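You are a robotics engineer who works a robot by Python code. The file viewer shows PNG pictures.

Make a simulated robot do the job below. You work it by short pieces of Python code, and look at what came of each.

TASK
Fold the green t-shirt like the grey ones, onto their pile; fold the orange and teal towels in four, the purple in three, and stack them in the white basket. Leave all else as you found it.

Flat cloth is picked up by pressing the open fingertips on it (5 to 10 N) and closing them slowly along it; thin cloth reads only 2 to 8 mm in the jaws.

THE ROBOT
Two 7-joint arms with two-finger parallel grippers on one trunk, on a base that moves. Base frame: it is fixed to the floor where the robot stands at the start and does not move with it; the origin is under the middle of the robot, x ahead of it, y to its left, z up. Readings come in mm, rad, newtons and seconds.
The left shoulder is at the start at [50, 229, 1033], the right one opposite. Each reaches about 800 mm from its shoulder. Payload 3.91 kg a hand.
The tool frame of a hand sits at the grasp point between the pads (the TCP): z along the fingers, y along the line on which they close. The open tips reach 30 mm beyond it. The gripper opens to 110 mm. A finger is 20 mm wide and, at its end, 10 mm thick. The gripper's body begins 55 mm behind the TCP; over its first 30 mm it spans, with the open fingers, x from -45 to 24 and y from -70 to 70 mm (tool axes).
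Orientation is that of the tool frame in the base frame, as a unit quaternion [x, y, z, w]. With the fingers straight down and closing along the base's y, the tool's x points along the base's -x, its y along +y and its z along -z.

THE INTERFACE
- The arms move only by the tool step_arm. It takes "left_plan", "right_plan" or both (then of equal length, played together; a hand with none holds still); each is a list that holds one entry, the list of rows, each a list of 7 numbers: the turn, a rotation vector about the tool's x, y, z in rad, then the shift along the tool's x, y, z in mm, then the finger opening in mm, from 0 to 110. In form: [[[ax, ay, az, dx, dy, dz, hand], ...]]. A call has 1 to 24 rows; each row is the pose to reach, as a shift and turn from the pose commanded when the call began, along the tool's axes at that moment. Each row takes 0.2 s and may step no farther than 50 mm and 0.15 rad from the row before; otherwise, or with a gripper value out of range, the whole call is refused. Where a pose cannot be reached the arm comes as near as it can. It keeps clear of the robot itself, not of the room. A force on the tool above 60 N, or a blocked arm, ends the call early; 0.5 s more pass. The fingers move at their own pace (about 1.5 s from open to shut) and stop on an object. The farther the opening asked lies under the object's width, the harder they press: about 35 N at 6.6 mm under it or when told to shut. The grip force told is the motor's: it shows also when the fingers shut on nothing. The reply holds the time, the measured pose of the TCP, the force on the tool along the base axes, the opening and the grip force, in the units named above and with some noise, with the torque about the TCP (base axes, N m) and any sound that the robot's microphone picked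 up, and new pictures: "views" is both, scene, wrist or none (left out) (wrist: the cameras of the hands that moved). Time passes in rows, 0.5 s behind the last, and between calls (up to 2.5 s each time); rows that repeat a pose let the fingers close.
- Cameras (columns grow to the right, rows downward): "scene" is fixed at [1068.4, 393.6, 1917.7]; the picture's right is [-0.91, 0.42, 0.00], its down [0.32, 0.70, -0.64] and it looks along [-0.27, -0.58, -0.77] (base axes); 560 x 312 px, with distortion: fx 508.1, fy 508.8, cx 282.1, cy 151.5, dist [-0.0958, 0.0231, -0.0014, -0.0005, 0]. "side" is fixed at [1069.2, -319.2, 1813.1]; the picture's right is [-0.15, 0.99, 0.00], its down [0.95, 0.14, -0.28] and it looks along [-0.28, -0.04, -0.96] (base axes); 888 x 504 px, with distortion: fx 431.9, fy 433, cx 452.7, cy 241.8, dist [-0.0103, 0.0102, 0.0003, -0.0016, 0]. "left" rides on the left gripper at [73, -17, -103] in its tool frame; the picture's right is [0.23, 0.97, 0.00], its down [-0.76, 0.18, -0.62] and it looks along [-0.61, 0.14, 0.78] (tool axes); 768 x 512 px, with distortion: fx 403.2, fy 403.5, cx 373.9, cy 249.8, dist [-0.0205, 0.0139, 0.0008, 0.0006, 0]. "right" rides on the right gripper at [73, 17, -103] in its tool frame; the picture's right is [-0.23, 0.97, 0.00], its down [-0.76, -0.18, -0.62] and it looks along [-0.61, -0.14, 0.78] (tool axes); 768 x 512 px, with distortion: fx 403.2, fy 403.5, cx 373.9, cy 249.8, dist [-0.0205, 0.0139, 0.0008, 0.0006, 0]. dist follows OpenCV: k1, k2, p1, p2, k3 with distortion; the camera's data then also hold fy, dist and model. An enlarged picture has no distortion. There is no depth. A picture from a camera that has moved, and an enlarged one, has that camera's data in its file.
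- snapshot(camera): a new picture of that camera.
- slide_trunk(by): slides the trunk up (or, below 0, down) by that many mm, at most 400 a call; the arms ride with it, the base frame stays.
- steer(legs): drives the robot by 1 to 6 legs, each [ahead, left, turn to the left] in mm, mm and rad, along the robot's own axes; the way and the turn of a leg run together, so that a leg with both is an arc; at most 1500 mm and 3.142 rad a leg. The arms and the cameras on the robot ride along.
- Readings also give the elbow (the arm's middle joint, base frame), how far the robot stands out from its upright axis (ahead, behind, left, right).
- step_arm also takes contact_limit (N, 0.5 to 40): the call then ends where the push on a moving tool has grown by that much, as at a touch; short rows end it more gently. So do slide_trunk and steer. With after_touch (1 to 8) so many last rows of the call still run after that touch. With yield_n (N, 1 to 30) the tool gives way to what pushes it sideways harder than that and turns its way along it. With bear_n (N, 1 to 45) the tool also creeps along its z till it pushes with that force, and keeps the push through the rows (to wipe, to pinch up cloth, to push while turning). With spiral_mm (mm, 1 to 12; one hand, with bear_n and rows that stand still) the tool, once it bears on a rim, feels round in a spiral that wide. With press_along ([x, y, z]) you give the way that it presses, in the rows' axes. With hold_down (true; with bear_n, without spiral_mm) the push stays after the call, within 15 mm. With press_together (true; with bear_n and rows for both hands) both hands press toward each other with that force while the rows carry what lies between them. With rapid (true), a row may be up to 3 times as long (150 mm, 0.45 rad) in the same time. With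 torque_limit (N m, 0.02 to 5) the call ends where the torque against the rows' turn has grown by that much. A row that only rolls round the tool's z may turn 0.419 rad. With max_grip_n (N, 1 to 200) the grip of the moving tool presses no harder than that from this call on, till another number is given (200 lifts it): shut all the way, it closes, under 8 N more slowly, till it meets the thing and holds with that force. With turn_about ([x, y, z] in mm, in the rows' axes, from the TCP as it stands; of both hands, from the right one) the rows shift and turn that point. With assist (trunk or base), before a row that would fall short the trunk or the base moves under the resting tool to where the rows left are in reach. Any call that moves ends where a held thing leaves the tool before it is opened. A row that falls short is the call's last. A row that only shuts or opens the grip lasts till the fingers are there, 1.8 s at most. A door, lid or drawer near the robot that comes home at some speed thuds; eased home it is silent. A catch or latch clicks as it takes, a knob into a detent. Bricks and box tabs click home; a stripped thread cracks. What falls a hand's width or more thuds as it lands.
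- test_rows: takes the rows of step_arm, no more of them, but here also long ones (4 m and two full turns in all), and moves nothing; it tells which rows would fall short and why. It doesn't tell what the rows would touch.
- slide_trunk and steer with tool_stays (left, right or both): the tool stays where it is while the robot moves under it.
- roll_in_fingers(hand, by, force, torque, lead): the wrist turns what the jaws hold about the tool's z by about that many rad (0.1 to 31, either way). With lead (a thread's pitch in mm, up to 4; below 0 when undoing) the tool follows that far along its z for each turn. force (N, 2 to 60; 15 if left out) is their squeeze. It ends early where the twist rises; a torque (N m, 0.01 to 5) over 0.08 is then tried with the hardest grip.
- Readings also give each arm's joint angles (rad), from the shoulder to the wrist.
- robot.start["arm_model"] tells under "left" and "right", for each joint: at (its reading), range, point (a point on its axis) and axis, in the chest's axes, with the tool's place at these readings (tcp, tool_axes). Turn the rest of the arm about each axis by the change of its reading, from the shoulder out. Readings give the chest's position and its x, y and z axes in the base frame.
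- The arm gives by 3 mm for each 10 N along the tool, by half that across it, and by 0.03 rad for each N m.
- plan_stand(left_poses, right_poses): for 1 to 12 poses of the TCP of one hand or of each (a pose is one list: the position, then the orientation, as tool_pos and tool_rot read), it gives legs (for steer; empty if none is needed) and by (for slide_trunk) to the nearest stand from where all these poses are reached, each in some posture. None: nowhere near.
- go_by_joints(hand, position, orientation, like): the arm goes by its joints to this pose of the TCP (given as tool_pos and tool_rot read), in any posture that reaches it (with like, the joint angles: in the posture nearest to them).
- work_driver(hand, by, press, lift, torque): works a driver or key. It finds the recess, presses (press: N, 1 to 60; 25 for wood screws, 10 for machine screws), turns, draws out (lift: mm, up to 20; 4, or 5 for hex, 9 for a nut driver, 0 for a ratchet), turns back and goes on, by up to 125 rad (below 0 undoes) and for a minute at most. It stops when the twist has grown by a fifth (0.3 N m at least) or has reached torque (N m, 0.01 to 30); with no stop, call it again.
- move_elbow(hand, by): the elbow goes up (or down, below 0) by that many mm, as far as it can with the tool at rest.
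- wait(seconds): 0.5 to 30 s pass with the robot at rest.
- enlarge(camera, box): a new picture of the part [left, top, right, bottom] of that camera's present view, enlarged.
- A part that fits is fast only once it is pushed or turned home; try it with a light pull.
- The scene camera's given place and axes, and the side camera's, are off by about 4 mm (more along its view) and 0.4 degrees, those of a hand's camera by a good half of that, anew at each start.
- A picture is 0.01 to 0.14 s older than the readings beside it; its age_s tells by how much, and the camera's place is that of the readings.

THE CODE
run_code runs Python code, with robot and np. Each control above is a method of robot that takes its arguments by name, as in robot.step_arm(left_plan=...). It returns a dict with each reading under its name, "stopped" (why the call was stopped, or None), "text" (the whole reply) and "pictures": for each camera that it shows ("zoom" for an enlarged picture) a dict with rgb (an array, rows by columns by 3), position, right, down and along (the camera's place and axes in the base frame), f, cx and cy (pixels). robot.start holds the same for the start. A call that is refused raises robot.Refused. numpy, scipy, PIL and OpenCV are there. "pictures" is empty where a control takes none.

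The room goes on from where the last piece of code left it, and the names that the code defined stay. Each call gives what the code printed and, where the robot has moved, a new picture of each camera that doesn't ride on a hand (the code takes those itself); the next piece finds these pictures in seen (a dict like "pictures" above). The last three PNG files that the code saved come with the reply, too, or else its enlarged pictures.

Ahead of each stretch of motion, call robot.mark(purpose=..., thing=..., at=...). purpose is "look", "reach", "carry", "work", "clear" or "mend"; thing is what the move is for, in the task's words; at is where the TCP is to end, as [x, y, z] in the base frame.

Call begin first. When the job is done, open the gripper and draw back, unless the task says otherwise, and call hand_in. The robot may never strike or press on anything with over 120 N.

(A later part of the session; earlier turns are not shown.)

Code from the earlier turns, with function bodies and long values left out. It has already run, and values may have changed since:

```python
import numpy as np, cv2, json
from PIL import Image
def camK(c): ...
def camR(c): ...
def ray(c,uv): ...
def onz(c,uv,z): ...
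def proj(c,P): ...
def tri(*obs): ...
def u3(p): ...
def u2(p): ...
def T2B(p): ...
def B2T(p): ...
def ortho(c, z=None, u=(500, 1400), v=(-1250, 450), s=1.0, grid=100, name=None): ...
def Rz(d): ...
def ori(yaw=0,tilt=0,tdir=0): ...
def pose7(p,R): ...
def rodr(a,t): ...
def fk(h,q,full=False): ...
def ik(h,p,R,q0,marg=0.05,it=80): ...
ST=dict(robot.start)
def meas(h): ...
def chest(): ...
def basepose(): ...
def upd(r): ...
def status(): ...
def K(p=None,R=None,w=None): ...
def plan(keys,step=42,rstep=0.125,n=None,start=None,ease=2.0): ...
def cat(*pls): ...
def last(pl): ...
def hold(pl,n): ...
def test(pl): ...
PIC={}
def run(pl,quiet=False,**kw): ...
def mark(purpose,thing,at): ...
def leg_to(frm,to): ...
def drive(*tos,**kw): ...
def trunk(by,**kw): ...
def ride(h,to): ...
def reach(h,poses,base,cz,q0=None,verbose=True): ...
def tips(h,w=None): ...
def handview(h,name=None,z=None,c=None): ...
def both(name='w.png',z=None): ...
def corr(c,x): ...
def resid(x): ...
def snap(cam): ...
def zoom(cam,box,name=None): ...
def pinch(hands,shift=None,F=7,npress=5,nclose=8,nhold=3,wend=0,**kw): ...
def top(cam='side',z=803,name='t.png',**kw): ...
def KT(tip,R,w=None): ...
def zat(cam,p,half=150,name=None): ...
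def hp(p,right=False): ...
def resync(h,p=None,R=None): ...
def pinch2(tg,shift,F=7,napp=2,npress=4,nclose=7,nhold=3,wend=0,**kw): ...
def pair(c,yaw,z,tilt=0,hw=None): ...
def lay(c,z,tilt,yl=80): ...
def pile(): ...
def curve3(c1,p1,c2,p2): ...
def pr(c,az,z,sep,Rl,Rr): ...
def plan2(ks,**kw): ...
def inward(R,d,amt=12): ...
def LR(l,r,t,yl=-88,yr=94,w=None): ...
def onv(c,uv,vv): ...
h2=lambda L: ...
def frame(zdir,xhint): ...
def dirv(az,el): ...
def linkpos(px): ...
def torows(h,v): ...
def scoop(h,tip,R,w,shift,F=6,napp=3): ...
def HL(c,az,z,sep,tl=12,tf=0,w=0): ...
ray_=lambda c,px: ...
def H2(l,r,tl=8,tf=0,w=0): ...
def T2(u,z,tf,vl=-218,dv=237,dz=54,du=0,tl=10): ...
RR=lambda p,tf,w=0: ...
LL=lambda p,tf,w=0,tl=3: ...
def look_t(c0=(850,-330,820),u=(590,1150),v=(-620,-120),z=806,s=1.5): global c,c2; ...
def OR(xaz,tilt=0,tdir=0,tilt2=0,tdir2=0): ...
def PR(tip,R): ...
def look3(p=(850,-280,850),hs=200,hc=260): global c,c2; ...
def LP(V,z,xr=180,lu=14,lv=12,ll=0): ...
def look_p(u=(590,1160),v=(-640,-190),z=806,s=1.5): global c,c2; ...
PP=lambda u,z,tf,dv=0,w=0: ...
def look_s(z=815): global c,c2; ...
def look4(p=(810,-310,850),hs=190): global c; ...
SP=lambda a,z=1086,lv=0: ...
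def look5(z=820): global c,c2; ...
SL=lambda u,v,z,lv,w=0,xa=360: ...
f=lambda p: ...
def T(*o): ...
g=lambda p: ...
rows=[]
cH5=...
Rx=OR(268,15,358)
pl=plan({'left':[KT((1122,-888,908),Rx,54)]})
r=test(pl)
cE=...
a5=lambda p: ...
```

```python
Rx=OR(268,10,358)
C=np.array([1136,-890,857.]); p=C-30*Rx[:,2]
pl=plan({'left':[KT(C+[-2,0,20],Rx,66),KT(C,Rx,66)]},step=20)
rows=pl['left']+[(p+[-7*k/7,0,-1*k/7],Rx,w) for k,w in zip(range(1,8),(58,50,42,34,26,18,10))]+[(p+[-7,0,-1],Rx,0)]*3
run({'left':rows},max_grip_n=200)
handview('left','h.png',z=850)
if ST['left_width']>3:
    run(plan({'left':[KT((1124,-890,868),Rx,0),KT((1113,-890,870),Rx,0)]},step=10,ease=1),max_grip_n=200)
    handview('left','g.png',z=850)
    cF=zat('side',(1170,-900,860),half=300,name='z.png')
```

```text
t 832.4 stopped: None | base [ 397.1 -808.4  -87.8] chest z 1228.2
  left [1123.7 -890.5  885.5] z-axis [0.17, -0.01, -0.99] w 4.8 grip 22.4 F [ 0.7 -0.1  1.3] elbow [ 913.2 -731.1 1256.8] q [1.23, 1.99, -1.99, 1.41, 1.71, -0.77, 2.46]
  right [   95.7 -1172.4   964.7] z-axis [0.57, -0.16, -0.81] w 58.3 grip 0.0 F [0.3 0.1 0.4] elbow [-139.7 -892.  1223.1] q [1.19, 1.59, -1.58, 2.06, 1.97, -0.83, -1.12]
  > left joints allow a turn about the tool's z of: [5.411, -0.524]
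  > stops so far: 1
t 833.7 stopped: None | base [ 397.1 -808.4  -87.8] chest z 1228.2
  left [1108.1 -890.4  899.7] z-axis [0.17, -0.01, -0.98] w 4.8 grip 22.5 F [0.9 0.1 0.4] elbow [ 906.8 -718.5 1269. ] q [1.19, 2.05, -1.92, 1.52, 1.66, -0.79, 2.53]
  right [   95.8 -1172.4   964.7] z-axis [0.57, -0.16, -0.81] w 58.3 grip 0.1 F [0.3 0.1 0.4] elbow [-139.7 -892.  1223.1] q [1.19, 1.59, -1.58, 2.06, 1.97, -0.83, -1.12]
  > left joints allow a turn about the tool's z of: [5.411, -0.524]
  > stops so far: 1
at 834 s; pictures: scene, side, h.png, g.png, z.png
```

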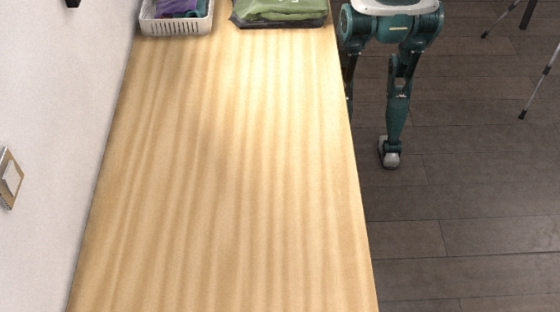

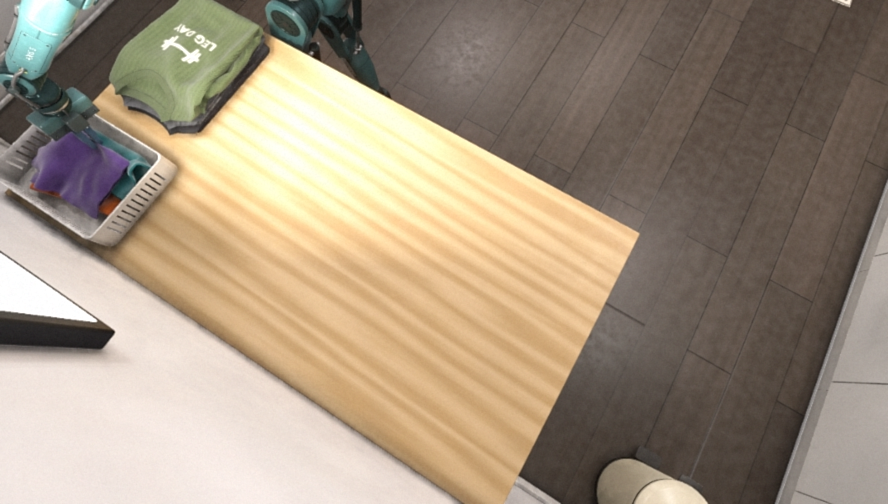

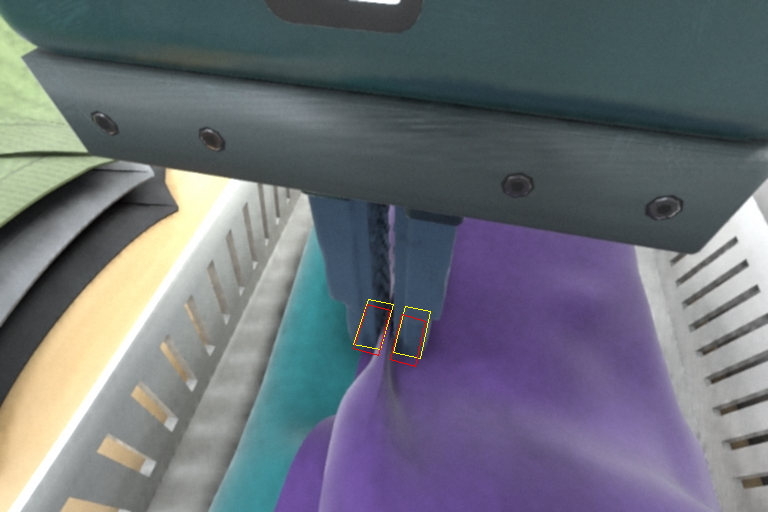

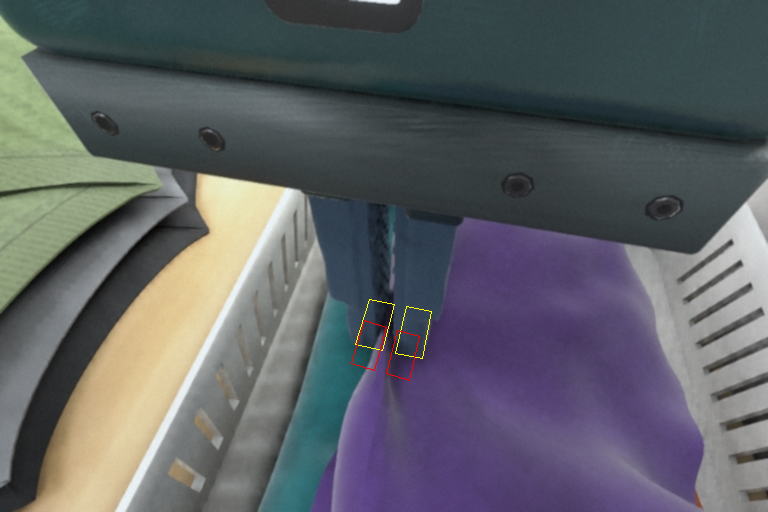

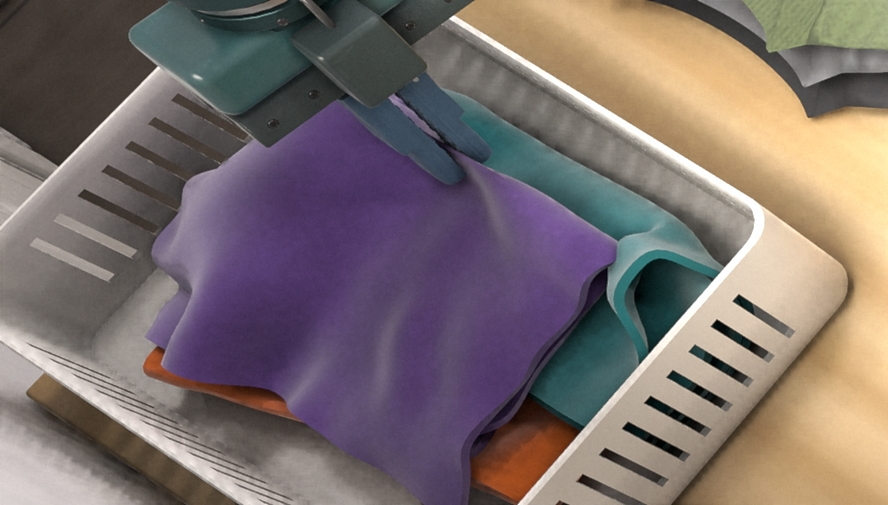

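```python
E=np.array([1104,-890,853.])
pl=plan({'left':[KT((1106,-890,866),Rx,0),KT(E,Rx,0)]},step=10,ease=1)
p=pl['left'][-1][0]
pl=cat(pl,{'left':[(p,Rx,24),(p,Rx,24)]})
run(pl,quiet=True,max_grip_n=200)
mark('clear','purple towel',(1120,-1000,1030))
run(plan({'left':[KT(E+[-5,0,40],Rx,28),KT((1125,-985,1005),OR(262,5,0),70)]}))
handview('left','h.png',z=850); cH7=PIC['left']
cF=zat('side',(1170,-900,860),half=300,name='z.png')
Image.fromarray(np.hstack([ortho(cF,z=850,u=(1030,1320),v=(-1080,-720),s=2,grid=50),ortho(cH7,z=850,u=(1030,1320),v=(-1080,-720),s=2,grid=50)])).save('k.png')
```

```text
t 837.3 stopped: None | base [ 396.9 -808.3  -87.8] chest z 1229.9
  left [1121.6 -985.9 1034.8] z-axis [0.09, -0.0, -1.0] w 70.4 grip 0.2 F [0.1 0.  0.4] elbow [ 919.9 -753.3 1272. ] q [1.14, 1.94, -1.38, 1.38, 1.69, -1.35, 2.41]
  right [   95.7 -1172.4   964.7] z-axis [0.57, -0.16, -0.81] w 58.3 grip 0.0 F [0.3 0.1 0.4] elbow [-139.8 -892.4 1224. ] q [1.19, 1.59, -1.58, 2.06, 1.97, -0.83, -1.12]
  > left joints allow a turn about the tool's z of: [5.411, -0.524]
  > stops so far: 1
at 837 s; pictures: scene, side, h.png, z.png, k.png
```

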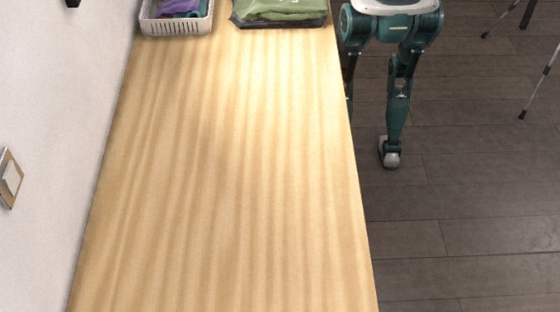

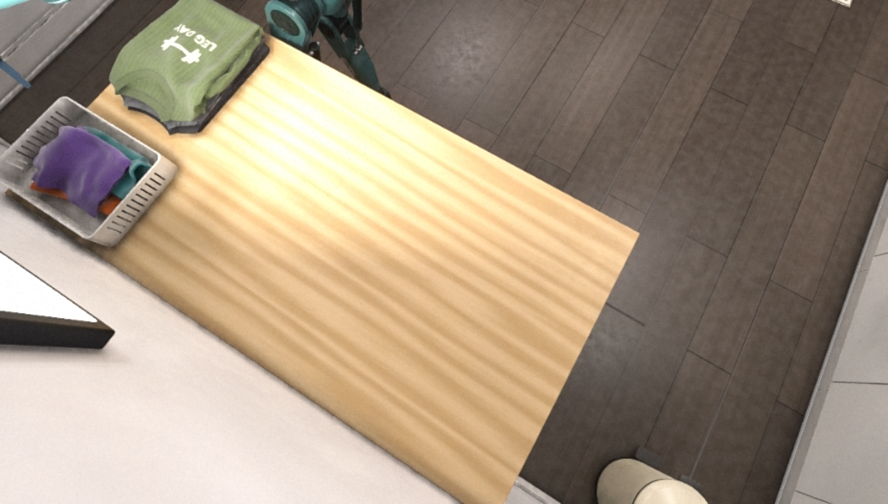

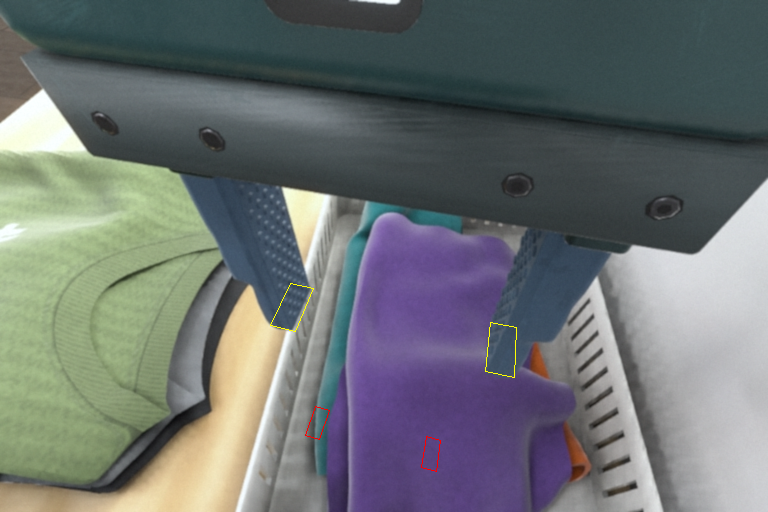

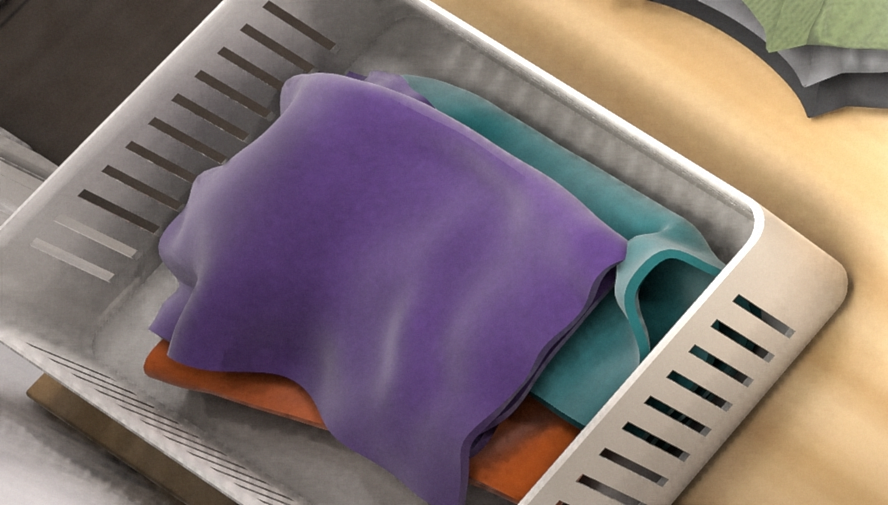

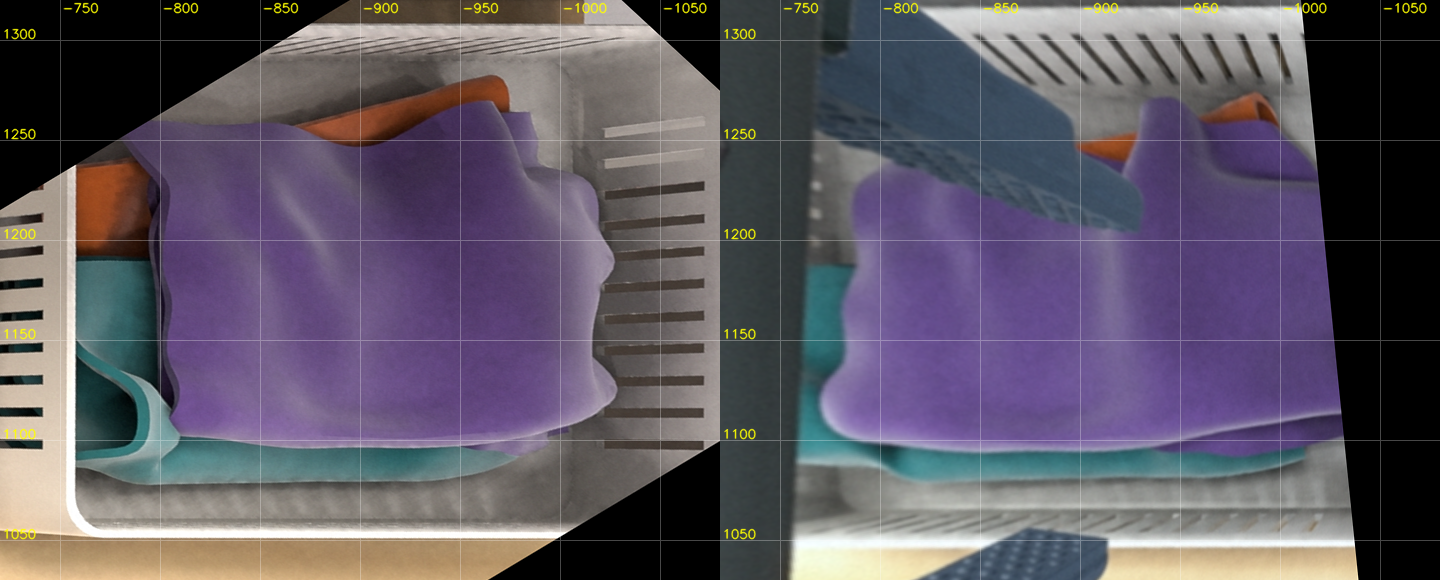

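```python
mark('clear','purple towel',(900,-900,1110))
pl=plan({'left':[KT((1040,-960,1060),OR(250,3,0),80),KT((915,-920,1085),OR(235,0,0),80)]})
r=test(pl)
if 'every row' in r['text']:
    run(pl)
    handview('left','h.png')
    c=zat('side',(1000,-880,850),half=480,name='z.png')
    c2=zat('scene',(1000,-780,850),half=480,name='b.png')
```

```text
test(8 rows): every row is in reach
t 839.2 stopped: None | base [ 396.9 -808.5  -87.8] chest z 1228.4
  left [ 914.9 -920.4 1115.2] z-axis [0.01, 0.0, -1.0] w 80.9 grip 0.0 F [-0.   0.1  0.5] elbow [ 833.6 -631.1 1308. ] q [1.24, 2.44, -1.19, 2.23, 1.86, -1.54, 2.33]
  right [   95.6 -1172.5   964.7] z-axis [0.57, -0.16, -0.81] w 58.3 grip 0.1 F [0.2 0.1 0.4] elbow [-139.9 -892.2 1222.9] q [1.19, 1.59, -1.58, 2.06, 1.97, -0.83, -1.12]
  > left joints allow a turn about the tool's z of: [5.411, -0.698]
  > stops so far: 1
at 839 s; pictures: scene, side, h.png, z.png, b.png
```

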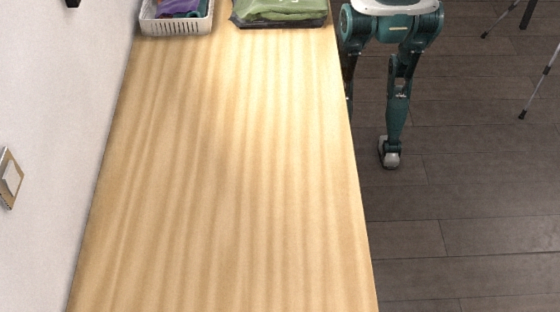

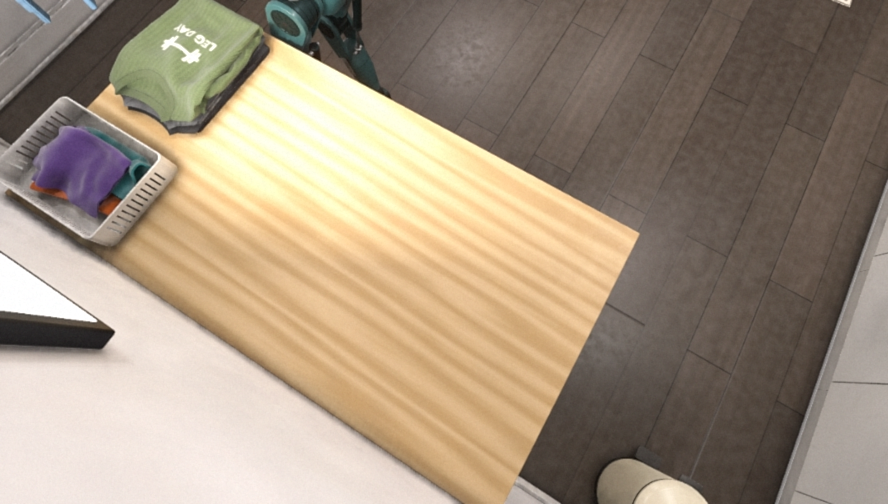

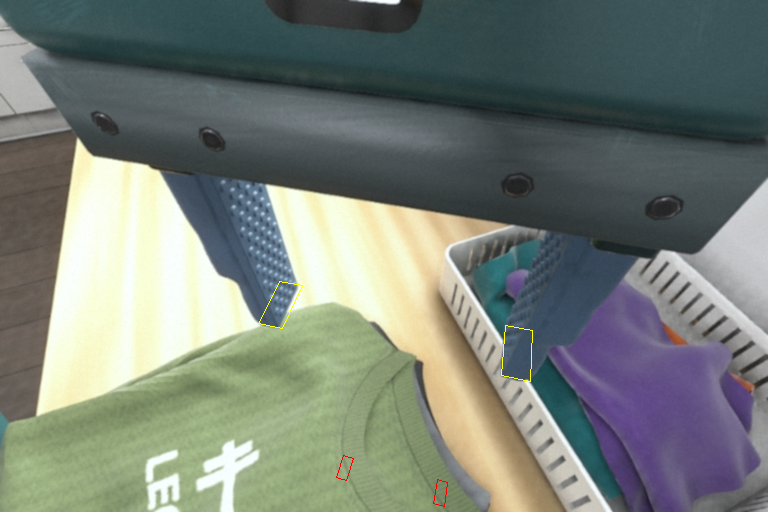

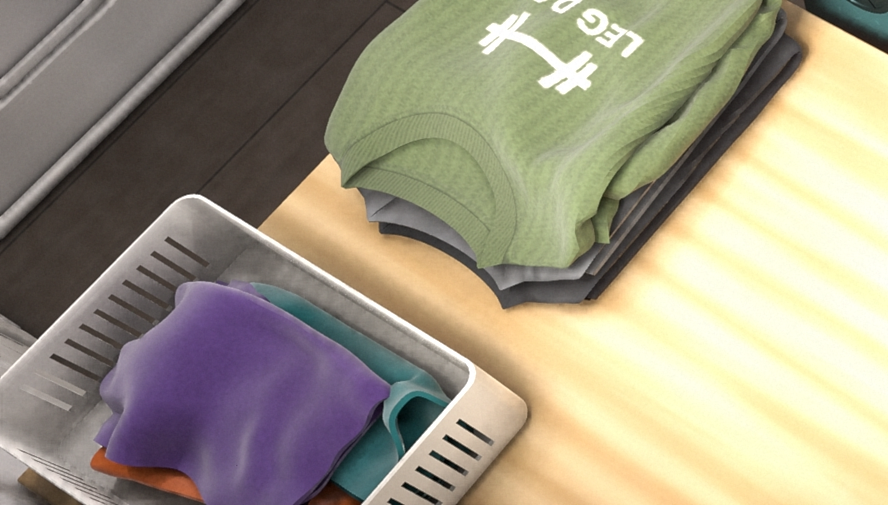

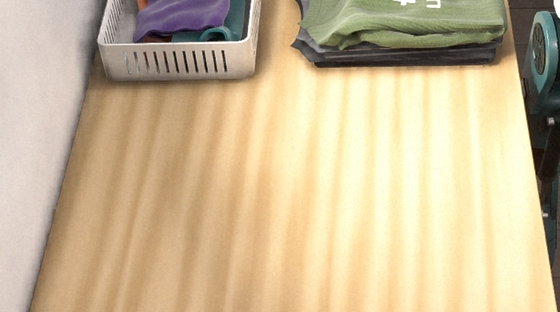

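```python
s0=robot.start['pictures']['side']['rgb']; s1=robot.snapshot(camera='side')['pictures']['side']['rgb']
Image.fromarray(np.vstack([s0,s1])).save('a.png')
Image.fromarray(np.hstack([s0[0:270,0:300],s1[0:270,0:300]])).resize((1500,675),Image.LANCZOS).save('b.png')
```

```text
at 839 s; pictures: a.png, b.png
```

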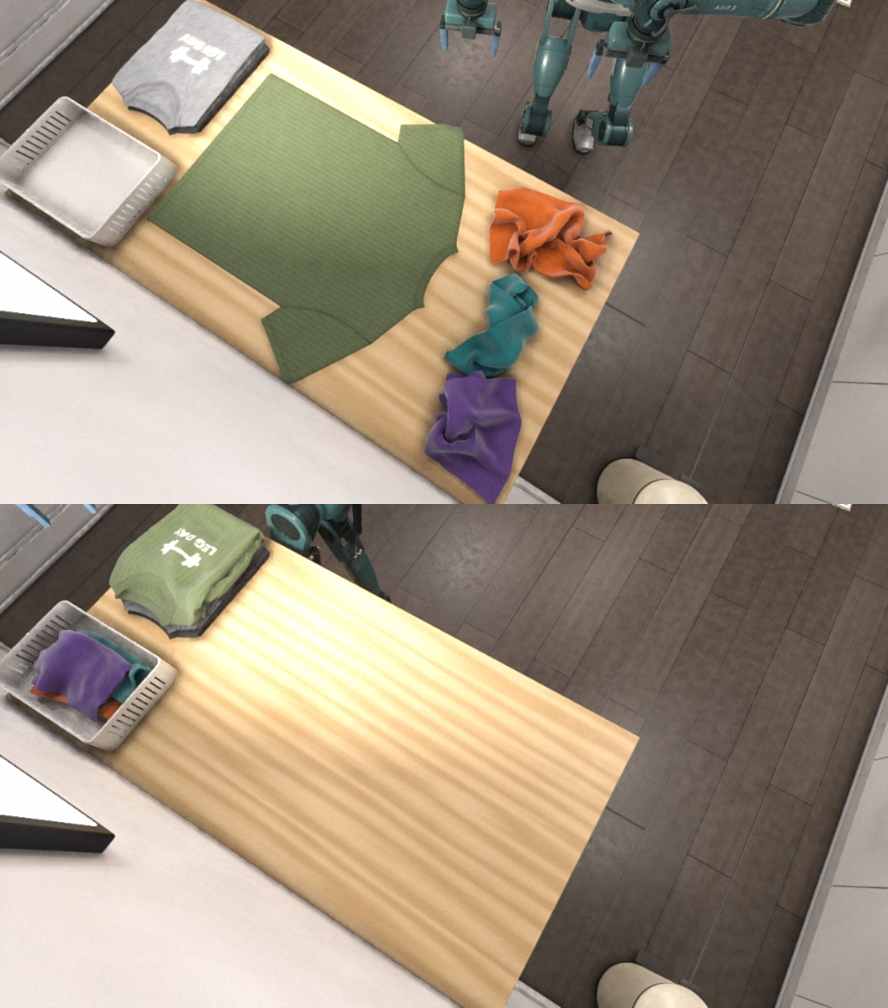

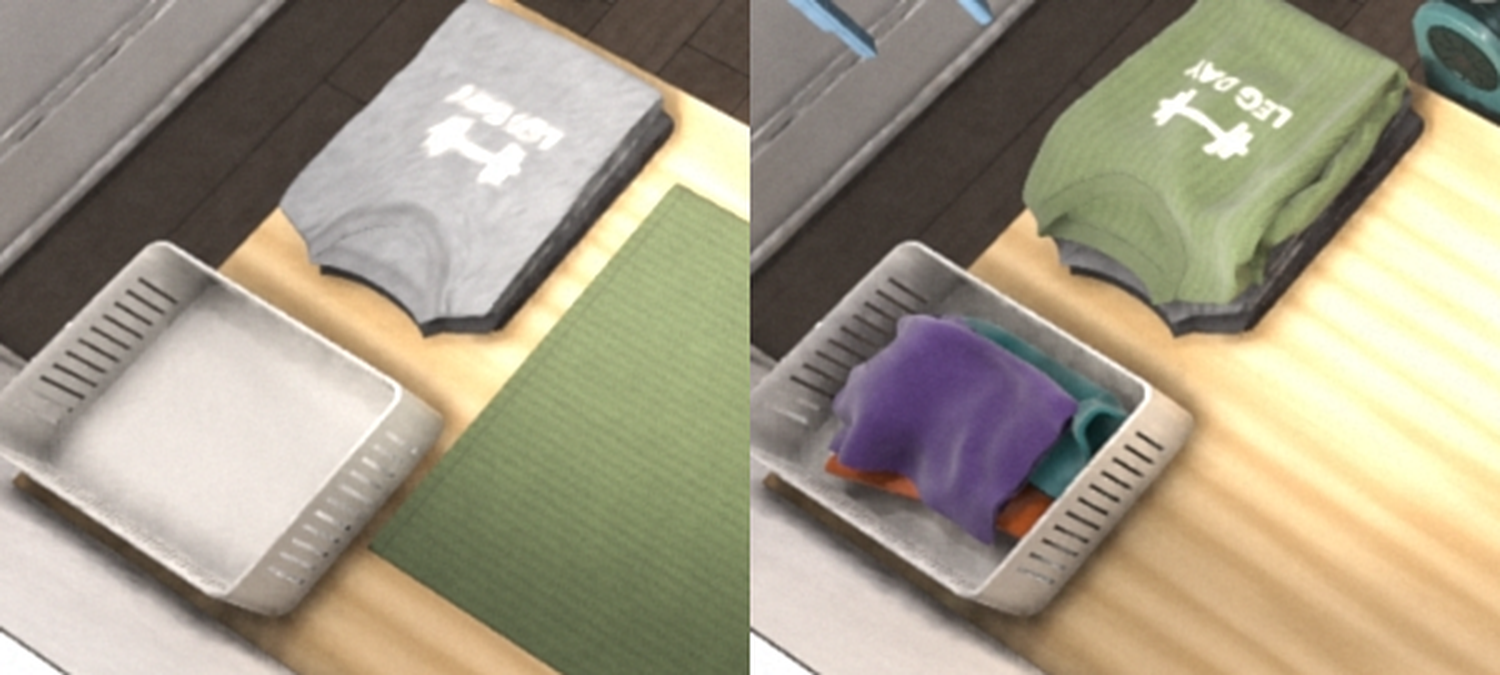

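Request:
hand_in()

```text
Handed in.
```

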